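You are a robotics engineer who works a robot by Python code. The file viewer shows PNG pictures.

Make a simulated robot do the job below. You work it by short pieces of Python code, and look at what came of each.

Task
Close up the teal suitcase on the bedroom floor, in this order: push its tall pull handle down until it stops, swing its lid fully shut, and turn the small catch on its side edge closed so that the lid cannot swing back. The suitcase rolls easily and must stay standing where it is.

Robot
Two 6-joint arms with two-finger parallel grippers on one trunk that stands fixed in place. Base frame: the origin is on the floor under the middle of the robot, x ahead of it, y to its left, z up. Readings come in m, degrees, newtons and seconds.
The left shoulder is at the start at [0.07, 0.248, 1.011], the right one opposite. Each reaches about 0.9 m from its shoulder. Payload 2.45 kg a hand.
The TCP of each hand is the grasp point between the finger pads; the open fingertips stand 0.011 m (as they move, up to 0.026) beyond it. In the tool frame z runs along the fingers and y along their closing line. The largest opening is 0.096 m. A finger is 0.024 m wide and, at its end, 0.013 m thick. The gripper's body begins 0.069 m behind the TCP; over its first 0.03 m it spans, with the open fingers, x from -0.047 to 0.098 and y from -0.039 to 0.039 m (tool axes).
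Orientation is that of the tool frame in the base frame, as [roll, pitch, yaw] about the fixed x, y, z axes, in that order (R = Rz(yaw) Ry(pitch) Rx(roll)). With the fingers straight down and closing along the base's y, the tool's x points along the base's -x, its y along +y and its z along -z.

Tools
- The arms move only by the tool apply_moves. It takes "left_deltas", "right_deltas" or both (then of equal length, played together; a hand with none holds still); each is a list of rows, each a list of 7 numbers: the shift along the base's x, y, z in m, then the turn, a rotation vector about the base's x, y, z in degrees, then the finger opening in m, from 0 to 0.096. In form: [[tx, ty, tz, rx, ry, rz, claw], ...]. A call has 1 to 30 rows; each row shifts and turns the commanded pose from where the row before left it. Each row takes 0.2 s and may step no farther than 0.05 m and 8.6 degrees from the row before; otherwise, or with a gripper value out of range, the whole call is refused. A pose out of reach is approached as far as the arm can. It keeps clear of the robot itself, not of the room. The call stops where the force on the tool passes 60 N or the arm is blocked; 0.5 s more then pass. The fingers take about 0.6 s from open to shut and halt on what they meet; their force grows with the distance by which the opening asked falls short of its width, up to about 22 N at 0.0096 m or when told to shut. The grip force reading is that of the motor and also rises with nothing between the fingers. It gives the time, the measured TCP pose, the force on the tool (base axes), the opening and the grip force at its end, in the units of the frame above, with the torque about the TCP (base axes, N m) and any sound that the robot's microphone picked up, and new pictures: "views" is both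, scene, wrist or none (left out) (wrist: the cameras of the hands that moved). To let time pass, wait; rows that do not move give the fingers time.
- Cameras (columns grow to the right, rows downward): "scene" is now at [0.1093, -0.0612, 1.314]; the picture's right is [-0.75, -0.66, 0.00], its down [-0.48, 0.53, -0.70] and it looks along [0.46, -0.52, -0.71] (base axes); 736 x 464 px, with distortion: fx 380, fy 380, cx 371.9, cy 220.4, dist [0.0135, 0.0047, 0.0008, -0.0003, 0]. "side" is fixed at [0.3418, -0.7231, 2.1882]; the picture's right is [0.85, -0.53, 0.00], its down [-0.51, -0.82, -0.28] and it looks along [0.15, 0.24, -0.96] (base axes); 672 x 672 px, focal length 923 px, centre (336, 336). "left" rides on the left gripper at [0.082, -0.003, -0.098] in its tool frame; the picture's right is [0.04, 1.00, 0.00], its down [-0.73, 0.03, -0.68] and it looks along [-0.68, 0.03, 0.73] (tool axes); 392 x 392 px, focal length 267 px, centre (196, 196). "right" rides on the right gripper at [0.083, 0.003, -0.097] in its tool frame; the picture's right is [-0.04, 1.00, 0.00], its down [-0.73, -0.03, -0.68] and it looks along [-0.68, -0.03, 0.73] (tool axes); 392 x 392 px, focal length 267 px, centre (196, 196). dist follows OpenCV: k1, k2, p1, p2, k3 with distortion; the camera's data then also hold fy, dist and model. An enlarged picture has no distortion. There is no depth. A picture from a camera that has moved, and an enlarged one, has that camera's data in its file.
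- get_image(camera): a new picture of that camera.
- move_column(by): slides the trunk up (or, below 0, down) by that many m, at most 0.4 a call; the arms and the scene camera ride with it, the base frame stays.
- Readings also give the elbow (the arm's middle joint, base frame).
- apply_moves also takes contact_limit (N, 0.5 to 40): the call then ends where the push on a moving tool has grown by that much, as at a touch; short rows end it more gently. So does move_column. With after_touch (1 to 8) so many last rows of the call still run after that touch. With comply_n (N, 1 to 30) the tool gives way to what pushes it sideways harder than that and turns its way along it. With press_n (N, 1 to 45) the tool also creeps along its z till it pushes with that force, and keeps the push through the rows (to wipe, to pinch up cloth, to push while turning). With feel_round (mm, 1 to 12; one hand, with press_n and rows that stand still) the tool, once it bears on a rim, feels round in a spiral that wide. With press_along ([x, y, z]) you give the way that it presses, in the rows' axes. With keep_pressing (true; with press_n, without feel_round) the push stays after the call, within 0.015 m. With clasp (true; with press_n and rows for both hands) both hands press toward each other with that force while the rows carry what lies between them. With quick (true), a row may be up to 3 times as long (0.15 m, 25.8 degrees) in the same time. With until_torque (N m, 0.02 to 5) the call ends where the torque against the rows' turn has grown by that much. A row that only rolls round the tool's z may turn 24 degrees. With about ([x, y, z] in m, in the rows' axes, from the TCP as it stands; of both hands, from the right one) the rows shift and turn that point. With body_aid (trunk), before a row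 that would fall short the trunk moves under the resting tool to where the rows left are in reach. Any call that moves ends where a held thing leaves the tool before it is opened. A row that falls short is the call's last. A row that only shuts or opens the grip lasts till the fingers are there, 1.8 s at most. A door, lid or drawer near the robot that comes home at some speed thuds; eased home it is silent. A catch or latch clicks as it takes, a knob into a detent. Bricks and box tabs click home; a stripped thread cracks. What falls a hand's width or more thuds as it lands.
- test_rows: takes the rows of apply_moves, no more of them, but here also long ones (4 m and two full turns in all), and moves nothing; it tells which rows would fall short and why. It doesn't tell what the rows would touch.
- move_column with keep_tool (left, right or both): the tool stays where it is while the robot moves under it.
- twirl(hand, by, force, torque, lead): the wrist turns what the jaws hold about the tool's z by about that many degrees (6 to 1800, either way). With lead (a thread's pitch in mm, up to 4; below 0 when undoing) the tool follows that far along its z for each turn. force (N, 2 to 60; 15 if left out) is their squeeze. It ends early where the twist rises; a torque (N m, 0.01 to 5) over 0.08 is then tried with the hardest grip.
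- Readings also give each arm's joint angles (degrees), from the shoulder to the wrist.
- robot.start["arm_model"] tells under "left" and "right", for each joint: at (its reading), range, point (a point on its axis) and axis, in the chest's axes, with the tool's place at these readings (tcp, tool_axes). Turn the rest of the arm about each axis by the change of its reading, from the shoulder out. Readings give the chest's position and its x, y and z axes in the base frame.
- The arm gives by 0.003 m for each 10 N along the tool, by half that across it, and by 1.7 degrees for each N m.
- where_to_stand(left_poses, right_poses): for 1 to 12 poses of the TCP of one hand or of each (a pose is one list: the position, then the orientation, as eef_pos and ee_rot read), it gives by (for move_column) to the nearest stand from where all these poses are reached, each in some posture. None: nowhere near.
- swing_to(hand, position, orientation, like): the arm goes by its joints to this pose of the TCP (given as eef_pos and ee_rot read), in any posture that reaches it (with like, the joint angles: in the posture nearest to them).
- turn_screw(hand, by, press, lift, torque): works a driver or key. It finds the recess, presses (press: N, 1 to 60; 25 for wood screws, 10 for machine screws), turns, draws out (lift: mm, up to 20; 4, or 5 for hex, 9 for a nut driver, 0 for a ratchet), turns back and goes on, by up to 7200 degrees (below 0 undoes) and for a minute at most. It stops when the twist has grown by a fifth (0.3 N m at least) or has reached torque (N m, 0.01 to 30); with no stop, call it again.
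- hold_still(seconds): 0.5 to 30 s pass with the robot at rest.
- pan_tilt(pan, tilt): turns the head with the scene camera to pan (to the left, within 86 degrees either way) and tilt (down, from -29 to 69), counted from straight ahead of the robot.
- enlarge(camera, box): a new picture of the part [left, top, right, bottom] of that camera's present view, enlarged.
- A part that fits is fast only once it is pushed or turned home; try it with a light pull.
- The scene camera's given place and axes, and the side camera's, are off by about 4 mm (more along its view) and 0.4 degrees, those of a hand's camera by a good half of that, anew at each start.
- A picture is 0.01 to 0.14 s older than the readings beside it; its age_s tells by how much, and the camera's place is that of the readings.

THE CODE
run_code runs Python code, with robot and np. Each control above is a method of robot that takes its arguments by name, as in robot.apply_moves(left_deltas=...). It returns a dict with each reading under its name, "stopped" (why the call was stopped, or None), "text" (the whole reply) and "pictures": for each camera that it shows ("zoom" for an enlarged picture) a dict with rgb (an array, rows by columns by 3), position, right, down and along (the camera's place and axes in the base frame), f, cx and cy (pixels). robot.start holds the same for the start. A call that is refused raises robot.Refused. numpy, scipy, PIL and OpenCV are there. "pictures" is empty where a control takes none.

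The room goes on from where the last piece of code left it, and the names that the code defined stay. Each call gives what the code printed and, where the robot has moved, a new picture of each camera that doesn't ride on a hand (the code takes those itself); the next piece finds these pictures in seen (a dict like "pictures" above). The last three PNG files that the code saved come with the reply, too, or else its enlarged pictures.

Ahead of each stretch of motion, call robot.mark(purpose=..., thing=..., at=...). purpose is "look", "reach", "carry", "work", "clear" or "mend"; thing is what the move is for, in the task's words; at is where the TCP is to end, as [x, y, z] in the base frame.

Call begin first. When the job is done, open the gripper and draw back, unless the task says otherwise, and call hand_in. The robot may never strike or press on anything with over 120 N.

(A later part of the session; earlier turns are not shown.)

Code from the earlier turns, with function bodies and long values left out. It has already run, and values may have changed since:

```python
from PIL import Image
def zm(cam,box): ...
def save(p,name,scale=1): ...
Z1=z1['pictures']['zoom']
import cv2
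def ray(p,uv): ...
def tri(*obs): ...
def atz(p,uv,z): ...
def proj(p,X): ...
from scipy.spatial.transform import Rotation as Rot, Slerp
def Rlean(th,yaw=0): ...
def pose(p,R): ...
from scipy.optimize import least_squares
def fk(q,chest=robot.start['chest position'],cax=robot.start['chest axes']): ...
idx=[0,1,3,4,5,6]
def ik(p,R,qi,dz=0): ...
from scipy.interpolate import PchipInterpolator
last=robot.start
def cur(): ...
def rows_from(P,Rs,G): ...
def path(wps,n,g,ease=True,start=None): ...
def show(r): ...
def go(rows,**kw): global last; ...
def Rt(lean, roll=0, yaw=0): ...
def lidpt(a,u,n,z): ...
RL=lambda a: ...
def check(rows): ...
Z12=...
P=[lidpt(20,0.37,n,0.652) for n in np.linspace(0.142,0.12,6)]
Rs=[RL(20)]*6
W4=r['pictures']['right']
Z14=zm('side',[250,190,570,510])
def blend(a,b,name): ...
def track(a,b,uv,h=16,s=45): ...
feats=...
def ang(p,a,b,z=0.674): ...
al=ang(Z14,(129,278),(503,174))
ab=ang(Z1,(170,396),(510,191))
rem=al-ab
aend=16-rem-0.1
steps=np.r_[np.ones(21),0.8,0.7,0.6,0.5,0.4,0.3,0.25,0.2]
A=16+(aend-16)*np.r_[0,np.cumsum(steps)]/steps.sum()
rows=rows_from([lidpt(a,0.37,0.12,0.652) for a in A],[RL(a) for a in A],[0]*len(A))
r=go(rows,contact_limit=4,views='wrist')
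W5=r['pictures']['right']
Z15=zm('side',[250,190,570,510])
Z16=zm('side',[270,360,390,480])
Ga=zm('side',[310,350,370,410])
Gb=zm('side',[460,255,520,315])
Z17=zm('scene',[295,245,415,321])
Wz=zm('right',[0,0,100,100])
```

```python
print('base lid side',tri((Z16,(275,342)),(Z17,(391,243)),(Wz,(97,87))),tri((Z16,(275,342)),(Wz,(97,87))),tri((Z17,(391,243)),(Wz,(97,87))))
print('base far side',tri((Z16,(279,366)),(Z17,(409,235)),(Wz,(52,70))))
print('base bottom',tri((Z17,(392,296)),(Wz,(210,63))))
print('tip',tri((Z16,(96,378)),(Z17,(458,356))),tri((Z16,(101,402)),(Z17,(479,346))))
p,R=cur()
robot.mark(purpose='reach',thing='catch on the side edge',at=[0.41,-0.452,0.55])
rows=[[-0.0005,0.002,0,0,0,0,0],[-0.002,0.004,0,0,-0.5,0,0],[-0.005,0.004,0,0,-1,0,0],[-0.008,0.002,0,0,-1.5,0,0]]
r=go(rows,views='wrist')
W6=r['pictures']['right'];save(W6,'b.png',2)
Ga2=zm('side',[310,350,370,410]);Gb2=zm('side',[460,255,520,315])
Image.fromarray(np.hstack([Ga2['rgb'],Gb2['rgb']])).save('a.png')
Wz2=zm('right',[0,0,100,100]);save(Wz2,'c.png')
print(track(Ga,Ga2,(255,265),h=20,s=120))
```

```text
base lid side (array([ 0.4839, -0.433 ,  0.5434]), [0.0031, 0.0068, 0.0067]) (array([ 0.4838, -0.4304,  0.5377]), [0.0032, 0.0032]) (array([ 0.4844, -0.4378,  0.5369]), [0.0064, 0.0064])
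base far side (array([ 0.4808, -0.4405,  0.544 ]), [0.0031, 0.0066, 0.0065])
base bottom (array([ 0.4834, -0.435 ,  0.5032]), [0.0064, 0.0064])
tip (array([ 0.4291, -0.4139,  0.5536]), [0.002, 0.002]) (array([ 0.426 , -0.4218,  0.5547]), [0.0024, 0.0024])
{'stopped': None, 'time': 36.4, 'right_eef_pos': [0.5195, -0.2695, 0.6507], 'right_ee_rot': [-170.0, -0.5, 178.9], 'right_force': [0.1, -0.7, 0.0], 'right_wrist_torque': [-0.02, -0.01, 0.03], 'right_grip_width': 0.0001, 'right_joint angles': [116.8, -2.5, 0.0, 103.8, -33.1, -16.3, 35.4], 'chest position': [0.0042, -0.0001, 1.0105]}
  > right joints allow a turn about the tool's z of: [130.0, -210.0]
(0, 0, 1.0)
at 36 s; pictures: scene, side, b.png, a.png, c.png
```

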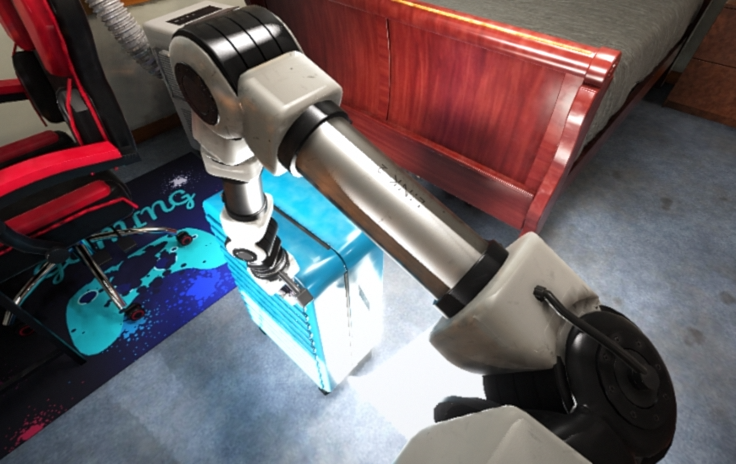

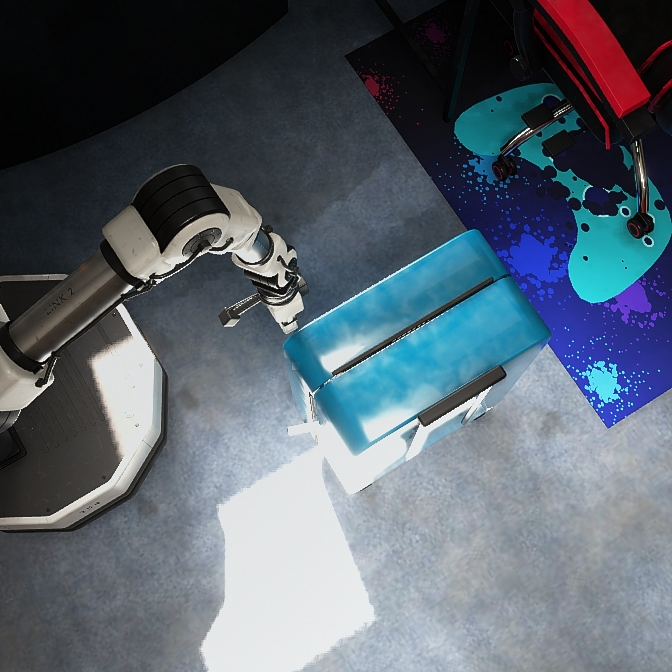

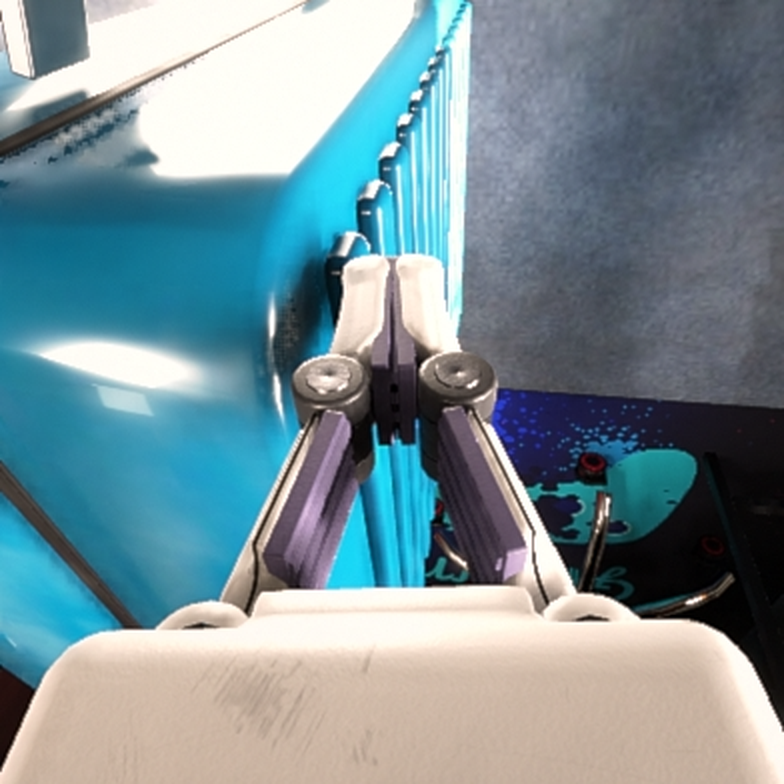

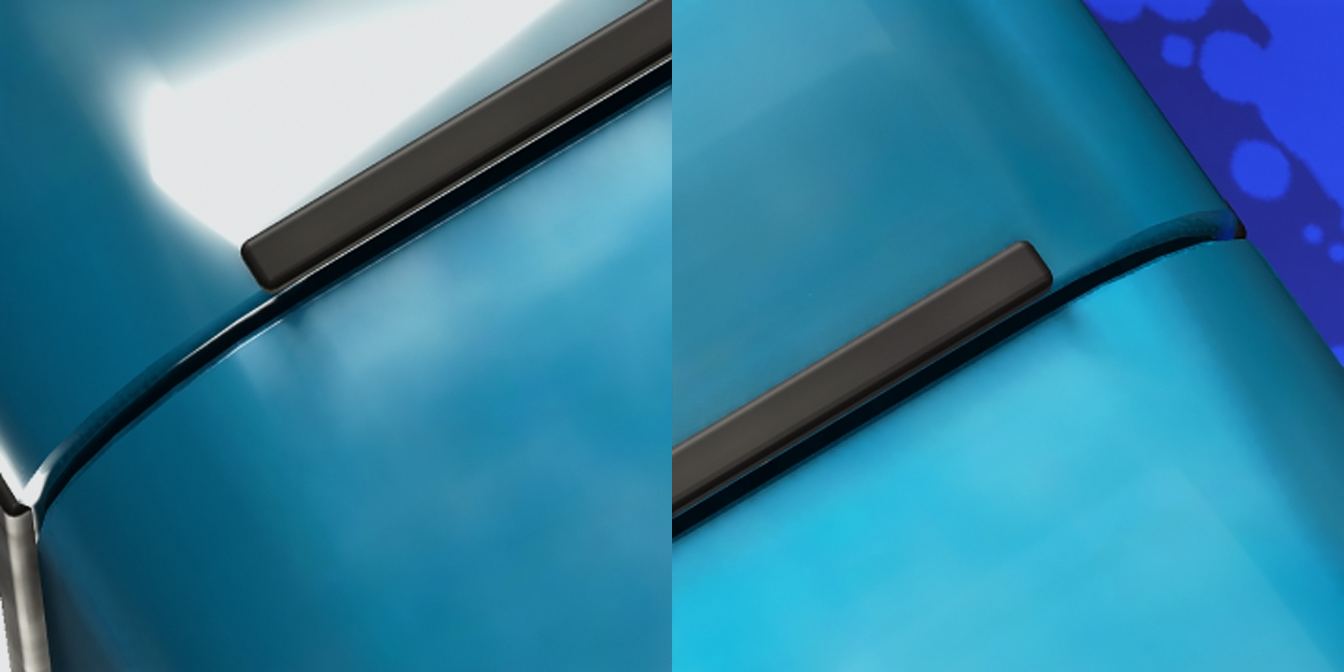

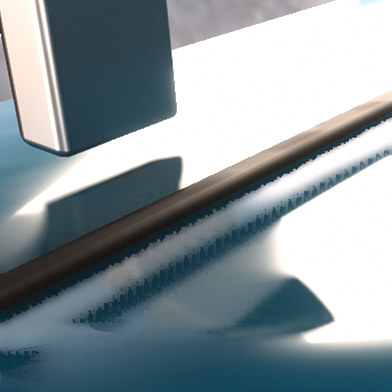

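```python
p,R=cur();qa=ik(p,R,np.array(last['right_joint angles']))[0]
RC=Rt(40,0,-5);pE=np.array([0.398,-0.453,0.542])
qb=ik(pE,RC,np.array([94,43,0,114,-29,55,-20.]))[0];print(qa,qb)
Ps=np.array([p,[0.465,-0.268,0.648],[0.42,-0.33,0.63],[0.395,-0.425,0.59],pE])
s=np.r_[0,np.cumsum(np.linalg.norm(np.diff(Ps,axis=0),axis=1))];s/=s[-1]
n=17;t=np.linspace(0,1,n+1);t=np.clip(0.35*t+0.65*(3*t**2-2*t**3),0,1)
P=PchipInterpolator(s,Ps)(t);Rs=[];q=qa.copy()
for Pi,ti in zip(P,t):
    w=qa+(qb-qa)*ti
    def f(x):
        qq=w.copy();qq[[0,1,3]]=x;return fk(qq)[0]-Pi
    x=least_squares(f,q[[0,1,3]]).x;q=w.copy();q[[0,1,3]]=x
    Ri=Rot.from_matrix(fk(q)[1]);Rs.append(Ri)
    pts=Pi+Ri.apply([[-0.012,-0.011,0.024],[-0.047,-0.039,-0.069],[-0.047,0.039,-0.069],[-0.07,-0.03,-0.12]])
    d=[np.linalg.norm(np.maximum([0.49-a[0],a[1]+0.298,a[2]-0.675],0)) for a in pts]
    print(Pi,np.round(q),np.round(Ri.as_euler('xyz',degrees=True)),np.round(d,3))
rows=rows_from(P,Rs,[0]*len(P))
print(max(np.linalg.norm(r_[3:6]) for r_ in rows),robot.test_rows(right_deltas=rows)['text'])
```

```text
[116.4257  -2.5889   0.     103.136  -31.9651 -16.793   34.3021] [ 93.5773  47.6255   0.     117.2424 -27.7192  59.0811 -21.5381]
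[ 0.5195 -0.2695  0.6507] [116.  -3.   0. 103. -32. -17.  34.] [-170.   -0.  179.] [0.013 0.05  0.086 0.1  ]
[ 0.5103 -0.2689  0.6506] [117.  -2.   0. 105. -32. -15.  33.] [-171.   -1.  180.] [0.015 0.049 0.086 0.099]
[ 0.4975 -0.2684  0.6503] [118.  -1.   0. 108. -32. -12.  31.] [-174.   -1. -179.] [0.016 0.048 0.086 0.098]
[ 0.4826 -0.2681  0.6495] [118.   1.   0. 111. -31.  -8.  28.] [-176.   -0. -178.] [0.018 0.046 0.085 0.096]
[ 0.4676 -0.268   0.6483] [119.   4.   0. 115. -31.  -4.  25.] [-180.    1. -177.] [0.022 0.043 0.083 0.094]
[ 0.4537 -0.2724  0.646 ] [119.   9.   0. 118. -31.   1.  21.] [ 175.    2. -178.] [0.029 0.038 0.075 0.091]
[ 0.4402 -0.2882  0.6417] [118.  19.   0. 121. -31.   7.  17.] [168.   5. 176.] [0.036 0.032 0.056 0.083]
[ 0.4282 -0.3107  0.6357] [118.  32.   0. 123. -30.  12.  13.] [161.   7. 167.] [0.047 0.041 0.05  0.076]
[ 0.4191 -0.3323  0.6292] [117.  43.   0. 125. -30.  18.   9.] [155.  11. 158.] [0.055 0.06  0.056 0.081]
[ 0.4113 -0.3534  0.6225] [116.  51.   0. 126. -30.  24.   4.] [152.  14. 152.] [0.062 0.08  0.065 0.094]
[ 0.4042 -0.3758  0.6151] [114.  57.   0. 126. -29.  30.  -0.] [150.  18. 146.] [0.068 0.097 0.076 0.111]
[ 0.3989 -0.3969  0.6069] [112.  61.   0. 126. -29.  36.  -4.] [151.  23. 144.] [0.073 0.109 0.084 0.124]
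[ 0.3957 -0.4147  0.5976] [110.  61.   0. 125. -29.  41.  -8.] [154.  27. 145.] [0.075 0.114 0.089 0.131]
[ 0.395  -0.4278  0.5874] [106.  59.   0. 124. -28.  46. -12.] [159.  32. 150.] [0.075 0.114 0.091 0.131]
[ 0.3952 -0.4376  0.5748] [103.  55.   0. 123. -28.  50. -15.] [165.  35. 157.] [0.074 0.112 0.093 0.127]
[ 0.3959 -0.4449  0.5616] [ 99.  52.   0. 121. -28.  54. -18.] [171.  38. 164.] [0.072 0.109 0.094 0.123]
[ 0.3969 -0.4499  0.5502] [ 96.  49.   0. 119. -28.  57. -20.] [176.  39. 170.] [0.07  0.106 0.096 0.12 ]
[ 0.398 -0.453  0.542] [ 94.  48.   0. 117. -28.  59. -22.] [180.  40. 175.] [0.068 0.104 0.097 0.118]
11.443237813135894 right hand would fall short: row 5 (row 5: the arm can't take that pose from this posture; short by 0.007 m and 2.0 degrees; another posture of the arm reaches the last pose; with body_aid the robot looks for a place from which the rows are in reach)
at 36 s; pictures: scene, side
```

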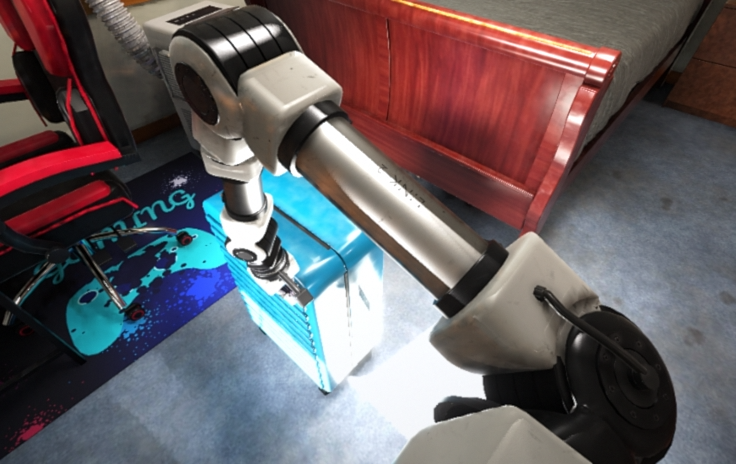

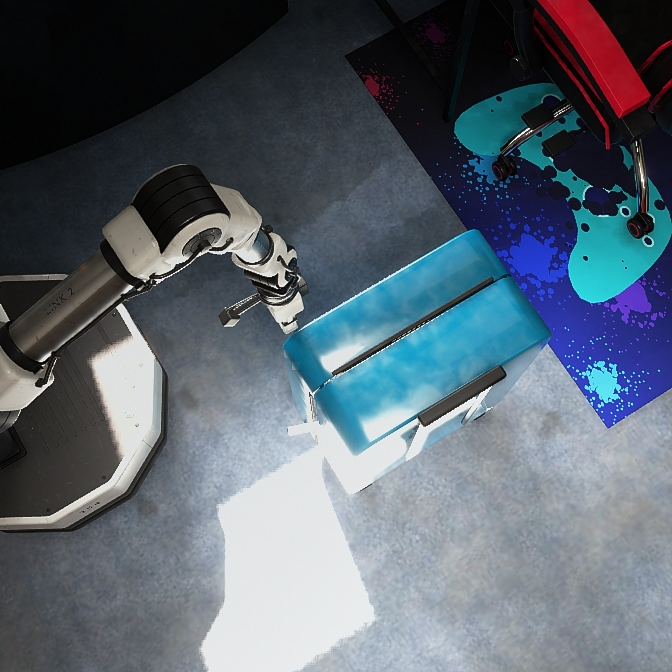

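```python
def plan(n,wq=0.35):
    t=np.linspace(0,1,n+1);t=np.clip(0.35*t+0.65*(3*t**2-2*t**3),0,1)
    P=PchipInterpolator(s,Ps)(t);dt=np.diff(t)
    Q0=np.array([(qa+(qb-qa)*ti)[idx] for ti in t])
    def unpack(x):
        Q=np.zeros((n+1,7));Q[0]=qa;Q[-1]=qb;Q[1:-1,idx]=x.reshape(-1,6);return Q
    from functools import lru_cache
    @lru_cache(None)
    def F(q): return fk(np.array(q))[:2]
    def f(x):
        Q=unpack(x);FF=[F(tuple(q)) for q in Q]
        RR=Rot.from_matrix(np.array([a[1] for a in FF]))
        dR=(RR[1:]*RR[:-1].inv()).as_rotvec(degrees=True)
        return np.r_[((np.array([a[0] for a in FF])-P)*8000).ravel(),(dR/np.sqrt(dt)[:,None]).ravel(),(wq*np.diff(Q,axis=0)/np.sqrt(dt)[:,None]).ravel()]
    Q=unpack(least_squares(f,Q0[1:-1].ravel(),max_nfev=30).x)
    FF=[fk(q) for q in Q]
    return Q,[a[0] for a in FF],[Rot.from_matrix(a[1]) for a in FF]
plans={}
for n in (13,14,15,16,18):
    Q,P,Rs=plan(n);rows=rows_from(P,Rs,[0]*len(P));plans[n]=(Q,P,Rs,rows)
    print(n,np.round(Q[:,5]),round(max(np.linalg.norm(r_[3:6]) for r_ in rows),1),robot.test_rows(right_deltas=rows)['text'])
for q,Pi,Ri in zip(*plans[15][:3]): print(Pi,np.round(q),np.round(Ri.as_euler('xyz',degrees=True)))
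```

```text
13 [-17. -13.  -8.  -0.   9.  19.  28.  36.  42.  47.  51.  54.  57.  59.] 5.3 right hand would fall short: row 4, 5, 6, 7, 8, 9, 10, 11 (row 4: the arm can't take that pose from this posture; short by 0.019 m and 5.0 degrees; another posture of the arm reaches the last pose; with body_aid the robot looks for a place from which the rows are in reach)
14 [-17. -13.  -9.  -2.   7.  16.  25.  32.  39.  44.  48.  51.  55.  57.
  59.] 4.9 every row is in reach
15 [-17. -14.  -9.  -3.   4.  13.  21.  29.  36.  41.  46.  49.  52.  55.
  57.  59.] 4.6 right hand would fall short: row 4, 5, 6, 7, 8, 9, 10, 11, 12 (row 4: the arm can't take that pose from this posture; short by 0.013 m and 3.0 degrees; another posture of the arm reaches the last pose; with body_aid the robot looks for a place from which the rows are in reach)
16 [-17. -14. -10.  -5.   2.  10.  18.  26.  32.  38.  43.  47.  50.  53.
  55.  58.  59.] 4.3 right hand would fall short: row 4, 5, 6, 7, 8, 9, 10, 11, 12, 13 (row 4: the arm can't take that pose from this posture; short by 0.007 m and 2.0 degrees; another posture of the arm reaches the last pose; with body_aid the robot looks for a place from which the rows are in reach)
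18 [-17. -14. -11.  -7.  -1.   6.  13.  20.  26.  32.  38.  42.  46.  49.
  51.  54.  56.  58.  59.] 3.8 every row is in reach
[ 0.5195 -0.2695  0.6507] [116.  -3.   0. 103. -32. -17.  34.] [-170.   -0.  179.]
[ 0.5087 -0.2688  0.6506] [117.  -1.   0. 106. -29. -14.  31.] [-173.   -0.  179.]
[ 0.4937 -0.2683  0.6501] [118.   1.   0. 109. -25.  -9.  26.] [-177.    0.  178.]
[ 0.4765 -0.268   0.6491] [119.   5.   0. 114. -20.  -3.  18.] [179.   1. 178.]
[ 0.4602 -0.2688  0.6473] [119.   8.   0. 119. -12.   4.   8.] [176.   4. 177.]
[ 0.4446 -0.2818  0.6433] [118.  14.   0. 123.  -6.  13.  -3.] [173.   8. 176.]
[ 0.4305 -0.306   0.637 ] [117.  22.   0. 127.  -2.  21. -14.] [172.  12. 174.]
[ 0.4196 -0.331   0.6296] [116.  30.   0. 129.  -1.  29. -22.] [173.  17. 173.]
[ 0.4108 -0.3549  0.622 ] [115.  37.   0. 130.  -2.  36. -28.] [173.  21. 172.]
[ 0.403  -0.3801  0.6135] [113.  44.   0. 130.  -5.  41. -33.] [175.  25. 172.]
[ 0.3976 -0.4032  0.6038] [110.  49.   0. 129. -10.  46. -35.] [176.  29. 171.]
[ 0.3951 -0.4213  0.5929] [108.  52.   0. 127. -14.  49. -34.] [177.  33. 172.]
[ 0.3951 -0.4339  0.58  ] [104.  52.   0. 125. -19.  52. -31.] [178.  35. 173.]
[ 0.3957 -0.4431  0.565 ] [100.  51.   0. 122. -23.  55. -27.] [179.  37. 174.]
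[ 0.3968 -0.4493  0.5515] [ 96.  49.   0. 119. -26.  57. -24.] [180.  39. 174.]
[ 0.398 -0.453  0.542] [ 94.  48.   0. 117. -28.  59. -22.] [-180.   40.  175.]
at 36 s; pictures: scene, side
```

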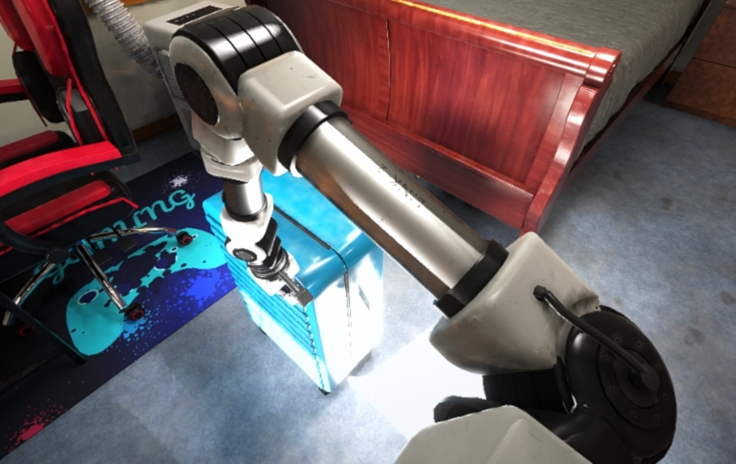

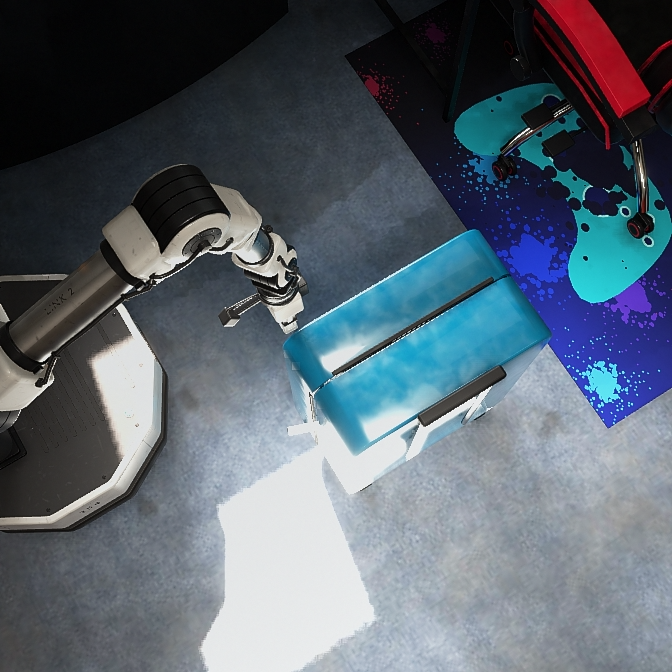

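```python
def tweak(n,d):
    Q,P,Rs,_=plans[n]
    k=int(np.argmin(np.abs(Q[:,5])))
    w=np.interp(np.arange(n+1),[0,max(k-1,1),k+2,n],[0,1,1,0])
    return rows_from(P,[Rot.from_euler('x',d*wi,degrees=True)*Ri for wi,Ri in zip(w,Rs)],[0]*len(P))
ds=np.arange(-2,2.01,0.25);print(ds)
for n in (14,15,16,18):
    print(n,[int('every row' in robot.test_rows(right_deltas=tweak(n,d))['text']) for d in ds])
```

```text
[-2.   -1.75 -1.5  -1.25 -1.   -0.75 -0.5  -0.25  0.    0.25  0.5   0.75
  1.    1.25  1.5   1.75  2.  ]
14 [0, 0, 0, 0, 0, 0, 0, 0, 1, 1, 1, 1, 1, 1, 1, 0, 0]
15 [0, 0, 0, 0, 0, 0, 0, 0, 0, 1, 1, 1, 1, 1, 1, 0, 0]
16 [0, 0, 0, 0, 0, 0, 0, 0, 0, 1, 1, 1, 1, 1, 0, 0, 0]
18 [0, 0, 0, 0, 0, 0, 0, 0, 1, 1, 1, 1, 1, 1, 1, 0, 0]
at 36 s; pictures: scene, side
```

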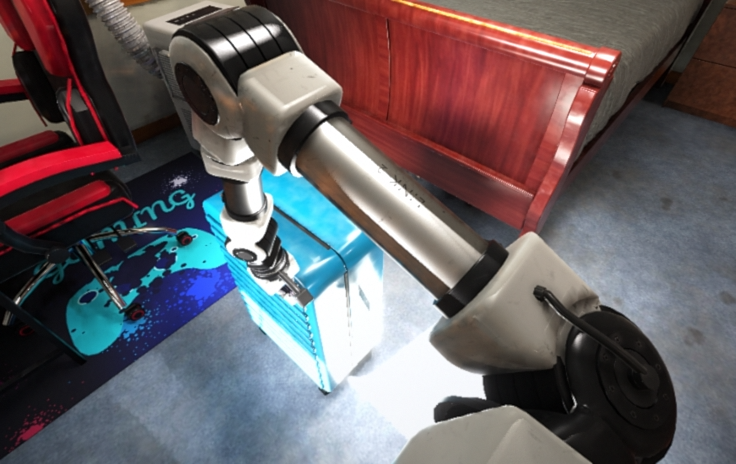

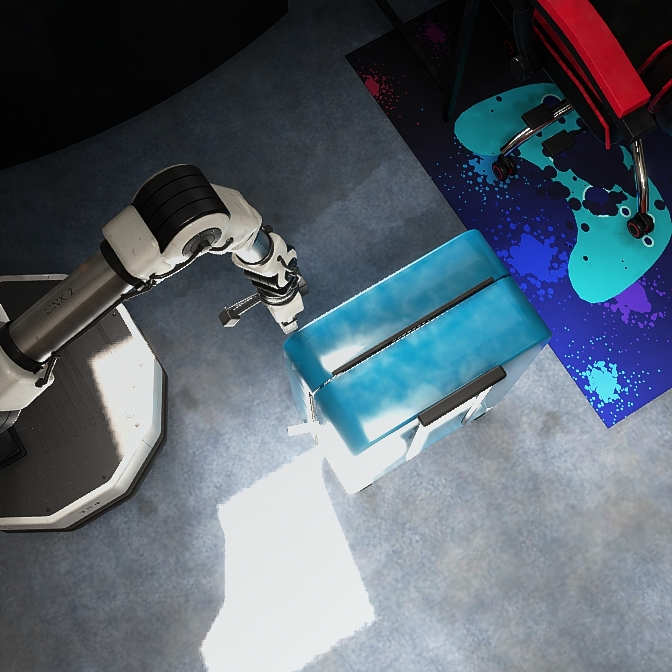

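```python
rows=tweak(18,0.8)
robot.mark(purpose='reach',thing='catch on the side edge',at=[float(x) for x in pE])
r=go(rows,views='wrist')
W7=r['pictures']['right'];save(W7,'a.png',2)
Z18=zm('side',[250,370,370,490]);save(Z18,'b.png')
Wz3=zm('right',[150,70,330,250]);save(Wz3,'c.png',2)
```

```text
{'stopped': None, 'time': 40.5, 'right_eef_pos': [0.3998, -0.4537, 0.5415], 'right_ee_rot': [-179.9, 40.3, 175.1], 'right_force': [-0.1, -0.5, 0.2], 'right_wrist_torque': [0.0, -0.04, 0.03], 'right_grip_width': 0.0001, 'right_joint angles': [93.4, 47.8, 0.0, 117.3, -28.1, 59.8, -21.7], 'chest position': [0.0029, -0.0016, 1.0115]}
  > right joints allow a turn about the tool's z of: [190.0, -150.0]
at 40 s; pictures: scene, side, a.png, b.png, c.png
```

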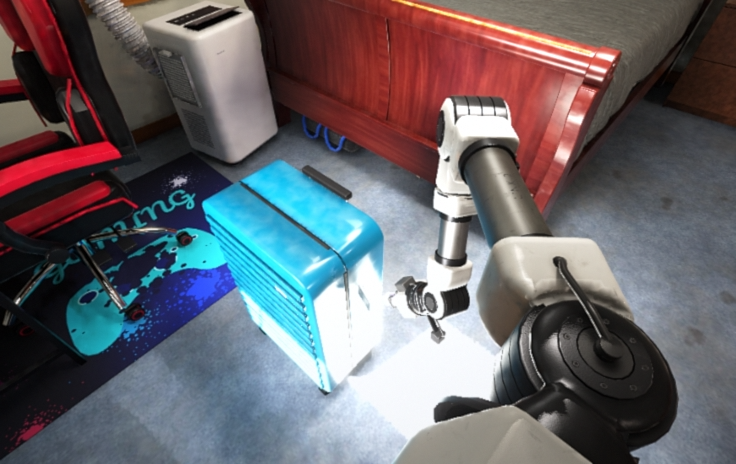

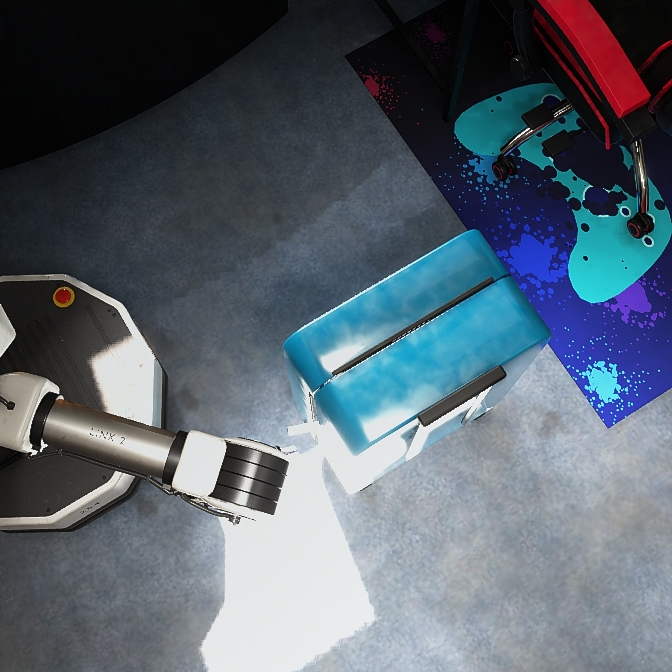

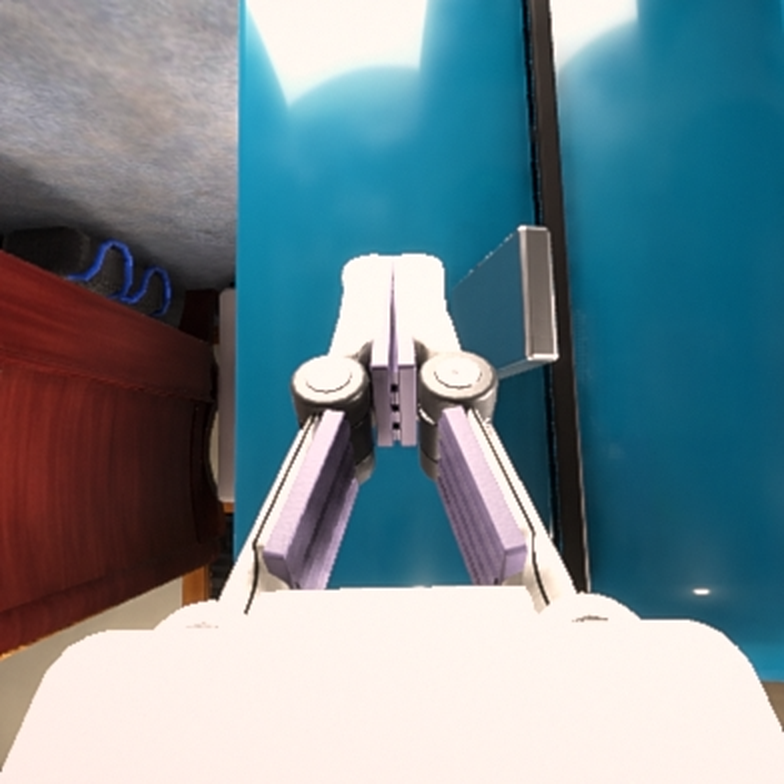

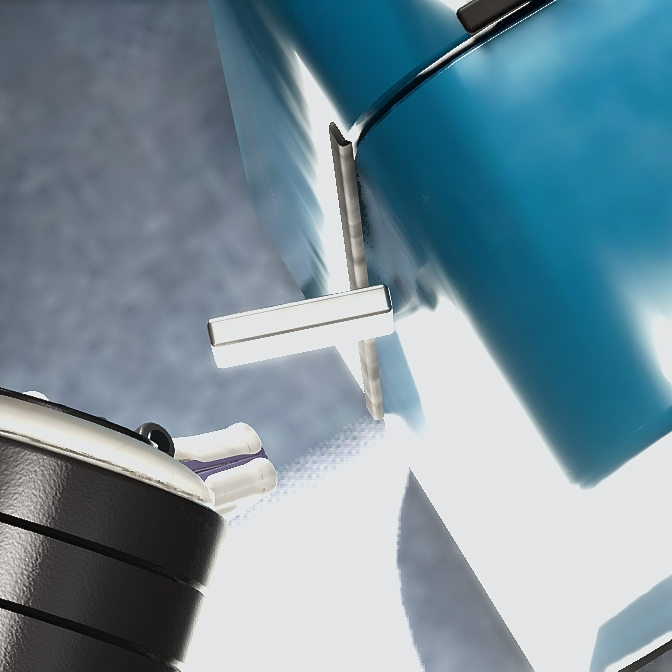

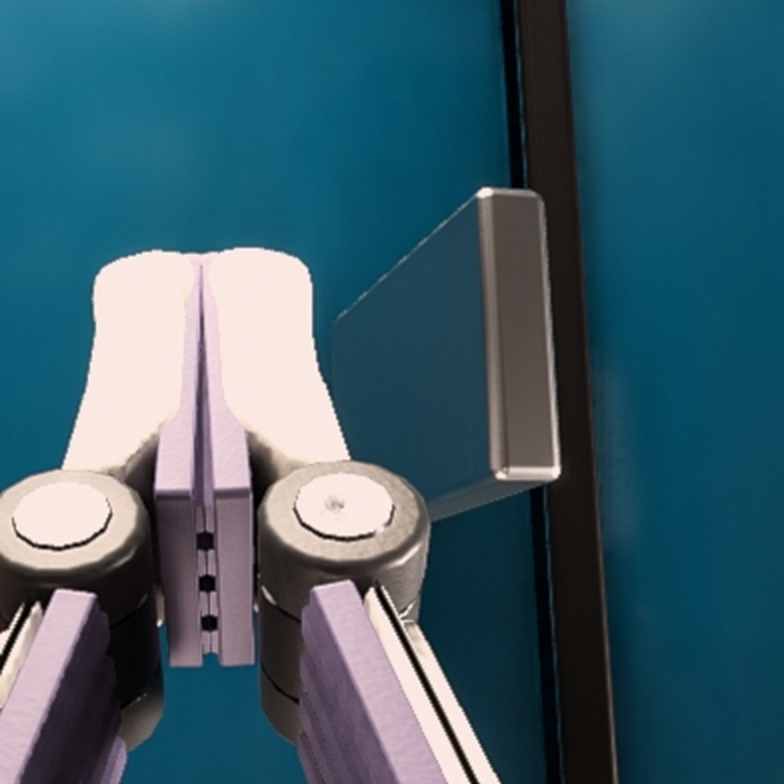

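```python
h=lambda uv:(uv[0]/2,uv[1]/2)
T1=tri((Z18,(207,322)),(Wz3,h((561,478))));T2=tri((Z18,(212,346)),(Wz3,h((492,478))));print(T1,T2)
zc=(T1[0][2]+T2[0][2])/2
print('base top',atz(Z18,(387,286),zc),atz(Z18,(392,310),zc))
print('wrist base top lid side',atz(Wz,(97,87),zc),atz(Wz2,(64,154),zc),'back side',atz(Wz,(52,70),zc),atz(Wz2,(22,139),zc))
def atx(p,uv,x):
    o,d=ray(p,uv);return o+d*(x-o[0])/d[0]
print('tip bottom back',atx(Wz3,h((479,188)),T2[0][0]),'tip top back',atx(Wz3,h((492,478)),T2[0][0]),'base bottom back',atx(Wz3,h((334,322)),0.481))
print('seam',atx(Wz3,h((512,100)),0.49))
p,R=cur()
for c in ([-0.010,0.008,0.022],[-0.010,0,0.022],[-0.012,0,0.026],[0.010,0,0.022]):
    C=p+R.apply(c);print(c,C,proj(Z18,C),proj(Wz3,C)*2)
print('finger fwd edge',atz(Z18,(265,452),0.531),atz(Z18,(250,426),0.531))
```

```text
(array([ 0.4314, -0.4092,  0.5365]), [0.0003, 0.0003]) (array([ 0.4288, -0.4176,  0.5366]), [0.0005, 0.0005])
base top [ 0.4871 -0.4301  0.5366] [ 0.4844 -0.4377  0.5366]
wrist base top lid side [ 0.4807 -0.4311  0.5366] [ 0.4804 -0.433   0.5366] back side [ 0.4777 -0.4395  0.5366] [ 0.4776 -0.441   0.5366]
tip bottom back [ 0.4288 -0.4178  0.4967] tip top back [ 0.4288 -0.4182  0.5366] base bottom back [ 0.481  -0.4375  0.4975]
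seam [ 0.49   -0.4021  0.4532]
[-0.01, 0.008, 0.022] [ 0.4223 -0.4476  0.5312] [243.9565 438.8917] [263.8173 438.1379]
[-0.01, 0, 0.022] [ 0.4216 -0.4556  0.5312] [254.8673 460.908 ] [202.0132 440.0701]
[-0.012, 0, 0.026] [ 0.4257 -0.456   0.5294] [266.5481 456.0757] [202.5585 433.6968]
[0.01, 0, 0.022] [ 0.4064 -0.4543  0.5183] [214.3155 488.5197] [195.5175 304.8392]
finger fwd edge [ 0.4258 -0.4547  0.531 ] [ 0.4261 -0.4449  0.531 ]
at 40 s; pictures: none, as the robot has not moved
```

```python
PV=np.array([0.485,-0.4337]);OFF=np.array([0.022,0.0065])
def cpt(th,r_=0.045,z=0.528):
    a=np.radians(th)
    return np.r_[PV+r_*np.array([np.cos(a),np.sin(a)])+0.0085*np.array([-np.sin(a),np.cos(a)])-OFF,z]
p,R=cur()
e=cpt(162);c1=p+[0.006,0.004,-0.008];c2=e+[-0.002,-0.008,0]
P=[(1-t)**3*p+3*(1-t)**2*t*c1+3*(1-t)*t*t*c2+t**3*e for t in np.linspace(0,1,7)]
P+=[cpt(a) for a in list(np.linspace(162,98,16)[1:])+[95,92.5,91,90]]
rows=rows_from(P,[R]*len(P),[0]*len(P))
t=robot.test_rows(right_deltas=rows)['text'];print(len(rows),t,P[-1])
if 'every row' in t:
    robot.mark(purpose='work',thing='catch on the side edge',at=[float(x) for x in P[-1]])
    r=go(rows,contact_limit=4,views='wrist')
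    W8=r['pictures']['right'];save(W8,'a.png',2)
    Z19=zm('side',[270,380,350,460]);save(Z19,'b.png')
    Z20=zm('scene',[295,245,415,321]);save(Z20,'c.png')
    Z21=zm('side',[250,190,570,510])
    print({k:track(Z15,Z21,v) for k,v in feats.items() if k in('bar near','bar far','corner')},track(Z15,Z21,(175,385)))
```

```text
25 every row is in reach [ 0.4545 -0.3952  0.528 ]
{'stopped': None, 'time': 45.9, 'right_eef_pos': [0.4525, -0.3951, 0.528], 'right_ee_rot': [-179.9, 40.2, 175.1], 'right_force': [-1.9, 1.0, 0.3], 'right_wrist_torque': [0.01, 0.04, 0.05], 'right_grip_width': 0.0001, 'right_joint angles': [90.9, 29.1, 0.0, 114.0, -17.0, 62.1, -11.2], 'chest position': [0.003, -0.0012, 1.0115]}
  > right joints allow a turn about the tool's z of: [180.0, -160.0]
{'bar near': (0, 0, 1.0), 'bar far': (0, 0, 1.0), 'corner': (0, 0, 1.0)} (0, 0, 0.99)
at 46 s; pictures: scene, side, a.png, b.png, c.png
```

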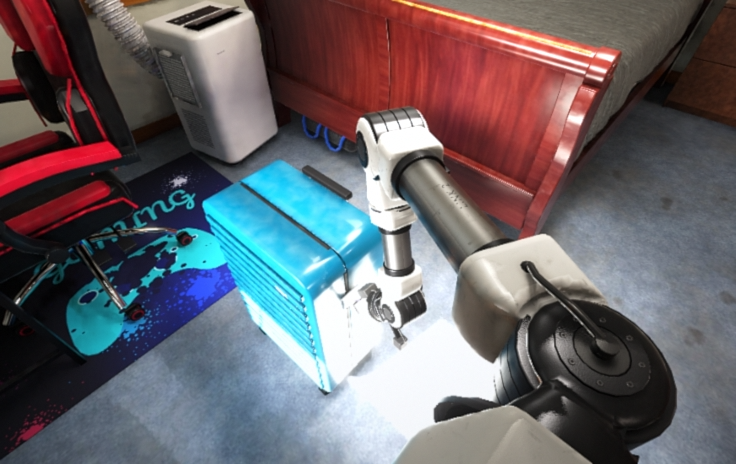

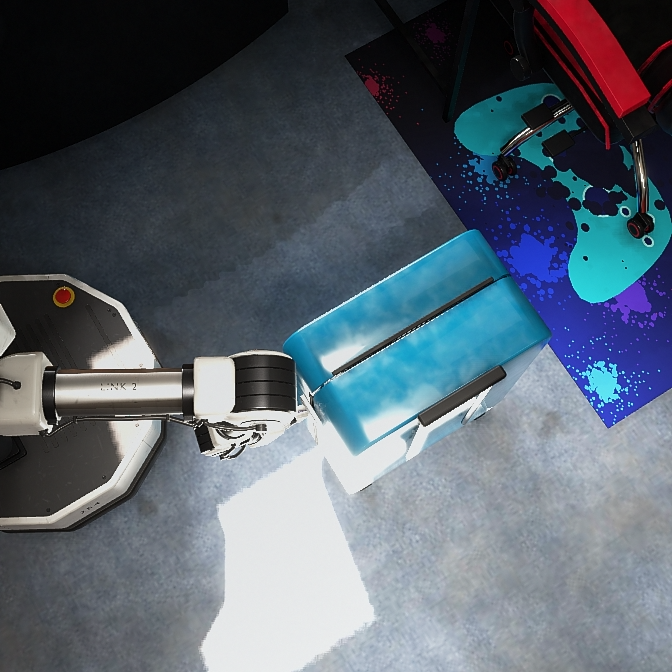

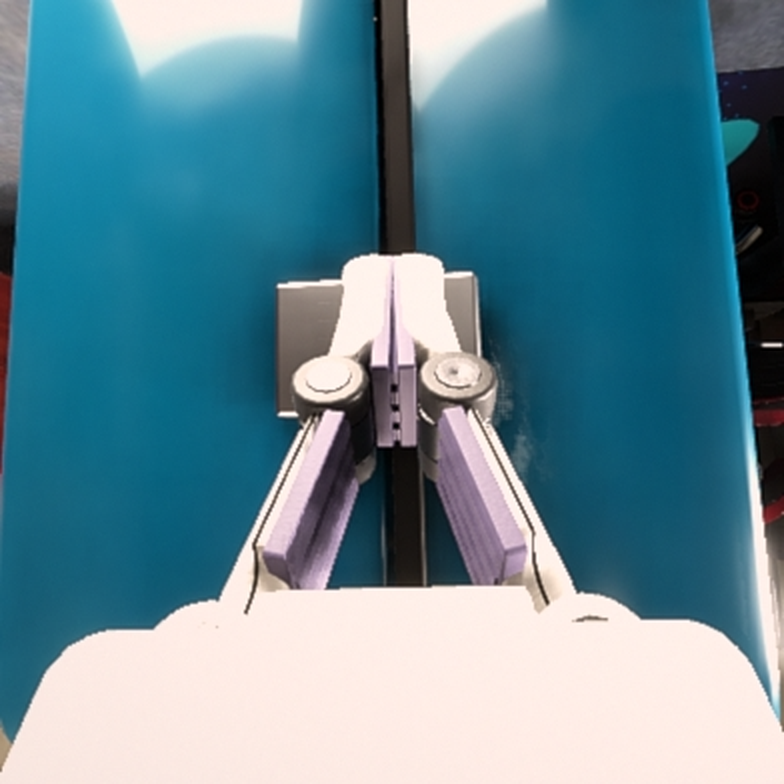

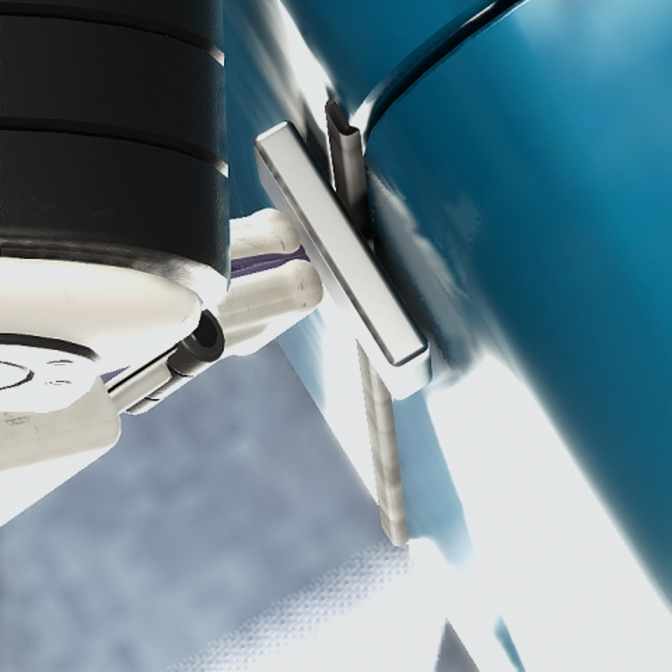

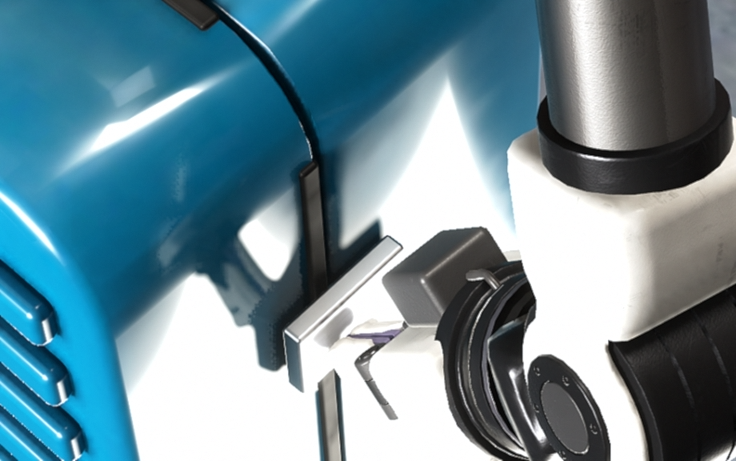

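```python
for a,b in [((290,121),(428,346)),((256,141),(394,366))]:
    A=atz(Z19,a,zc);B=atz(Z19,b,zc);d=A-B;print(A,B,np.degrees(np.arctan2(d[1],d[0])))
A=atz(Z18,(207,322),zc);B=atz(Z18,(387,286),zc);d=A-B;print('was',np.degrees(np.arctan2(d[1],d[0])))
print(last['text'])
```

```text
[ 0.4903 -0.3738  0.5366] [ 0.4899 -0.432   0.5366] 89.56408457762188
[ 0.4817 -0.3737  0.5366] [ 0.4813 -0.4319  0.5366] 89.63450394962624
was 159.71036564275275
time: 45.9
left_eef_pos: [0.5639, 0.2471, 1.2661]
left_ee_rot: [180.0, -0.2, -179.9]
left_force: [-0.3, 0.2, -1.1]
left_wrist_torque: [-0.02, 0.01, -0.02]
left_grip_width: 0.0959
left_grip_force: 0.1
left_joint angles: [149.4, 0.0, 0.0, 35.2, 0.0, -114.1, 0.0]
left_elbow: [0.286, 0.2475, 1.3203]
right_eef_pos: [0.4525, -0.3951, 0.528]
right_ee_rot: [-179.9, 40.2, 175.1]
right_force: [-1.9, 1.0, 0.3]
right_wrist_torque: [0.01, 0.04, 0.05]
right_grip_width: 0.0001
right_grip_force: 13.6
right_joint angles: [90.9, 29.1, 0.0, 114.0, -17.0, 62.1, -11.2]
right_elbow: [0.3983, -0.4318, 0.985]
right joints allow a turn about the tool's z of: [180.0, -160.0]
trunk travel left (down, up): [-0.496, 0.344]
chest position: [0.003, -0.0012, 1.0115]
chest axes: [[1.0, 0.0, -0.0036], [0.0, 1.0, 0.0008], [0.0036, -0.0008, 1.0]]
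head pan, tilt: [-48.4, 45.5]
at 46 s; pictures: none, as the robot has not moved
```

```python
p,R=cur()
end=p+[-0.075,-0.005,0.07]
rows=path([(p+[-0.03,0,0.015],R),(end,R)],8,0.0)
for i,g in enumerate([0,0,0.02,0.05,0.08,0.096,0.096,0.096]): rows[i][6]=g
t=robot.test_rows(right_deltas=rows)['text'];print(t)
if 'every row' in t:
    robot.mark(purpose='clear',thing='suitcase',at=[float(x) for x in end])
    r=go(rows,views='wrist')
    save(r['pictures']['right'],'a.png',2)
    Z22=zm('side',[270,380,350,460]);Z23=zm('side',[250,190,570,510])
    Image.fromarray(np.hstack([Z22['rgb'],Z23['rgb']])).save('b.png')
    save(zm('scene',[230,150,420,330]),'c.png')
    Ga3=zm('side',[310,350,370,410])
    print({k:track(Z15,Z23,v) for k,v in feats.items() if k in('bar near','bar far','corner')},'lid',track(Ga,Ga3,(255,265),h=20,s=120),'catch',track(Z19,Z22,(275,135)),'vs start',track(Z1,Z23,(220,552)))
```

```text
every row is in reach
{'stopped': None, 'time': 47.9, 'right_eef_pos': [0.3787, -0.4006, 0.5961], 'right_ee_rot': [-179.7, 40.0, 175.4], 'right_force': [-0.8, 0.3, 0.4], 'right_wrist_torque': [-0.04, -0.01, -0.02], 'right_grip_width': 0.0956, 'right_joint angles': [100.1, 47.7, 0.0, 132.6, -20.8, 67.7, -30.9], 'chest position': [0.0027, -0.0015, 1.0114]}
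  > right joints allow a turn about the tool's z of: [200.0, -140.0]
{'bar near': (0, 0, 1.0), 'bar far': (0, 0, 1.0), 'corner': (0, 0, 1.0)} lid (0, 0, 1.0) catch (0, 0, 1.0) vs start (3, 4, 1.0)
at 48 s; pictures: scene, side, a.png, b.png, c.png
```

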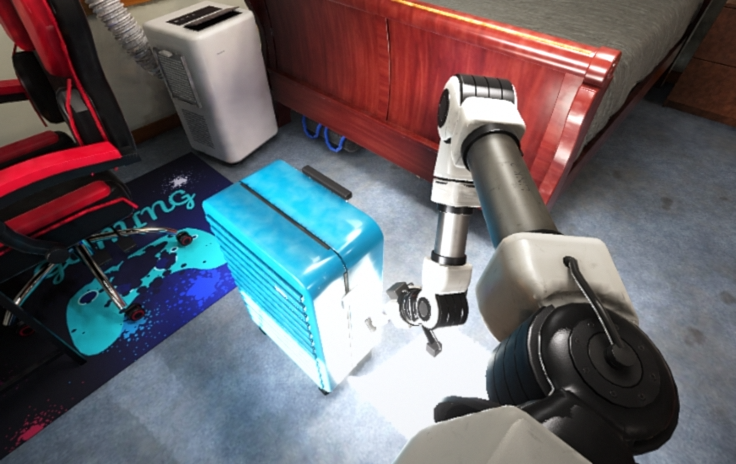

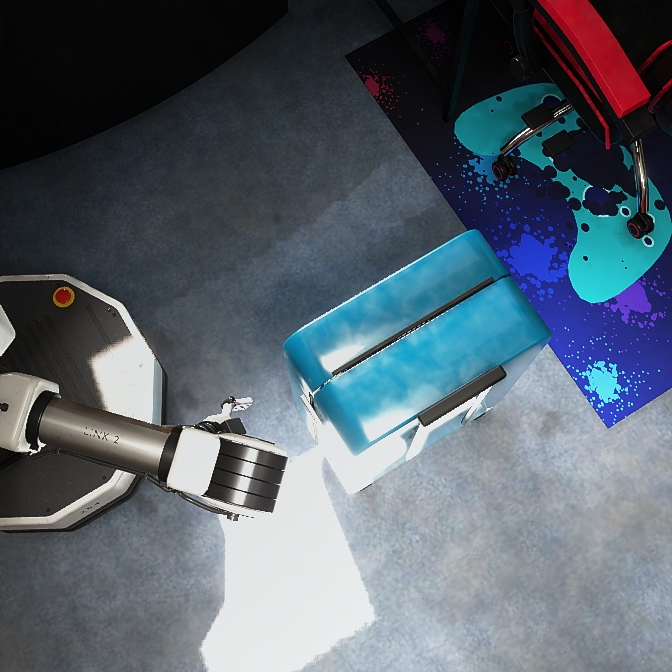

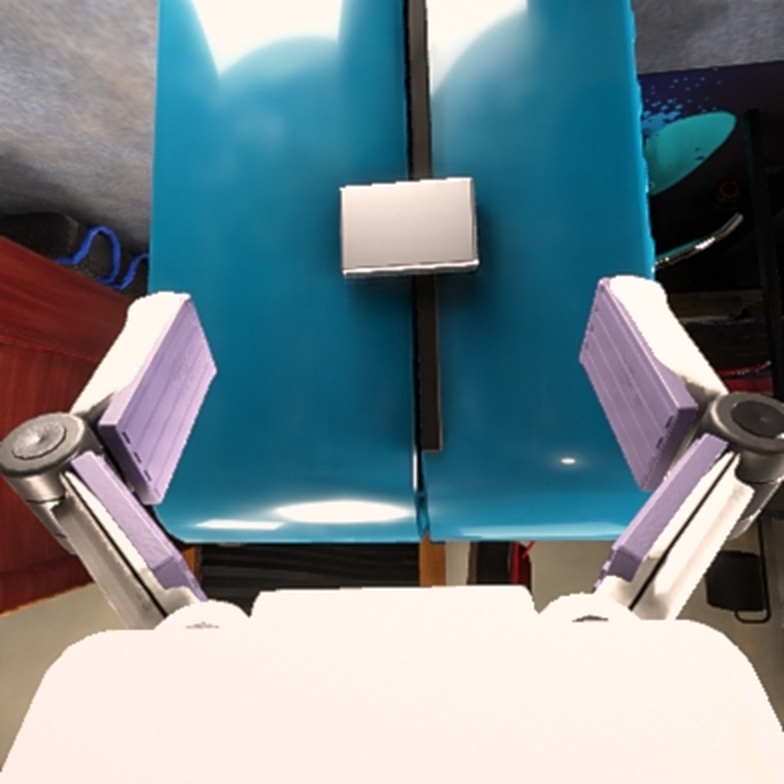

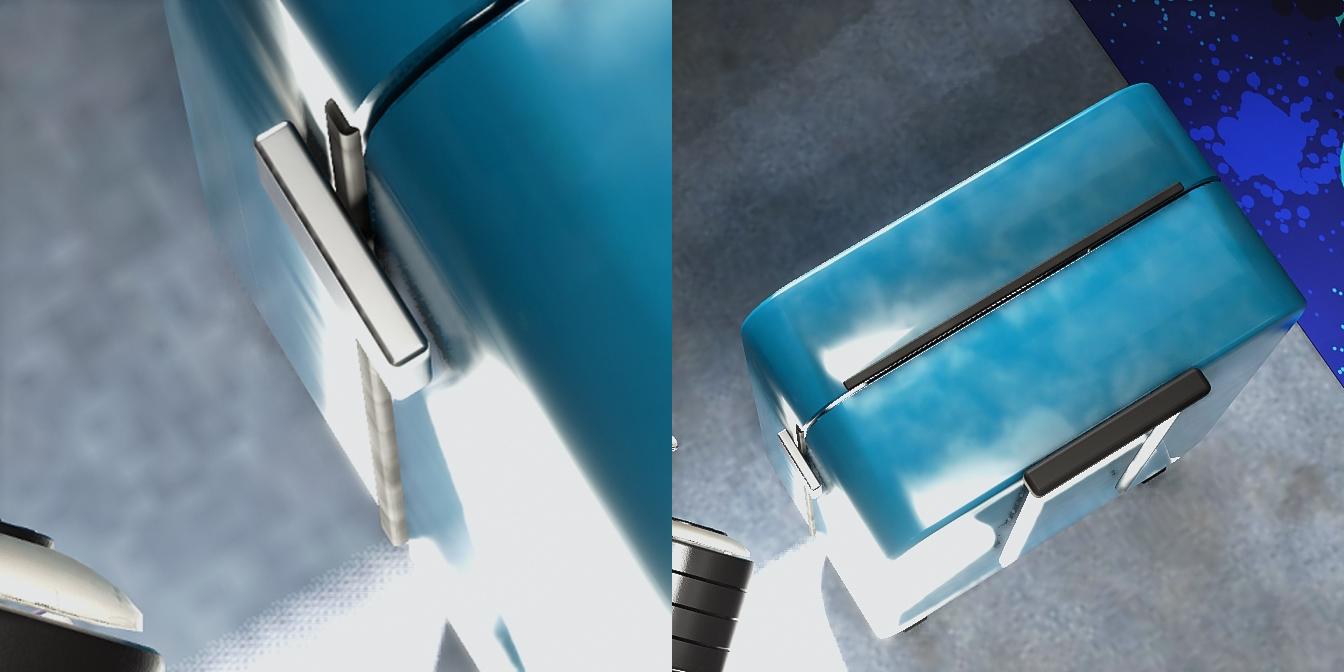

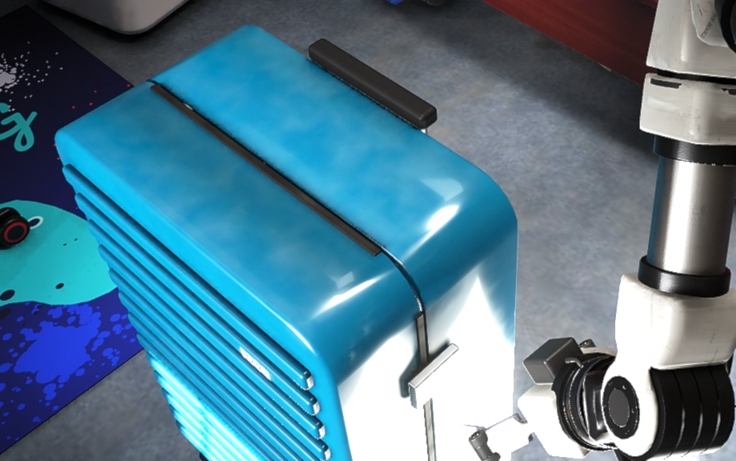

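Request:
hand_in()

```text
Handed in.
```

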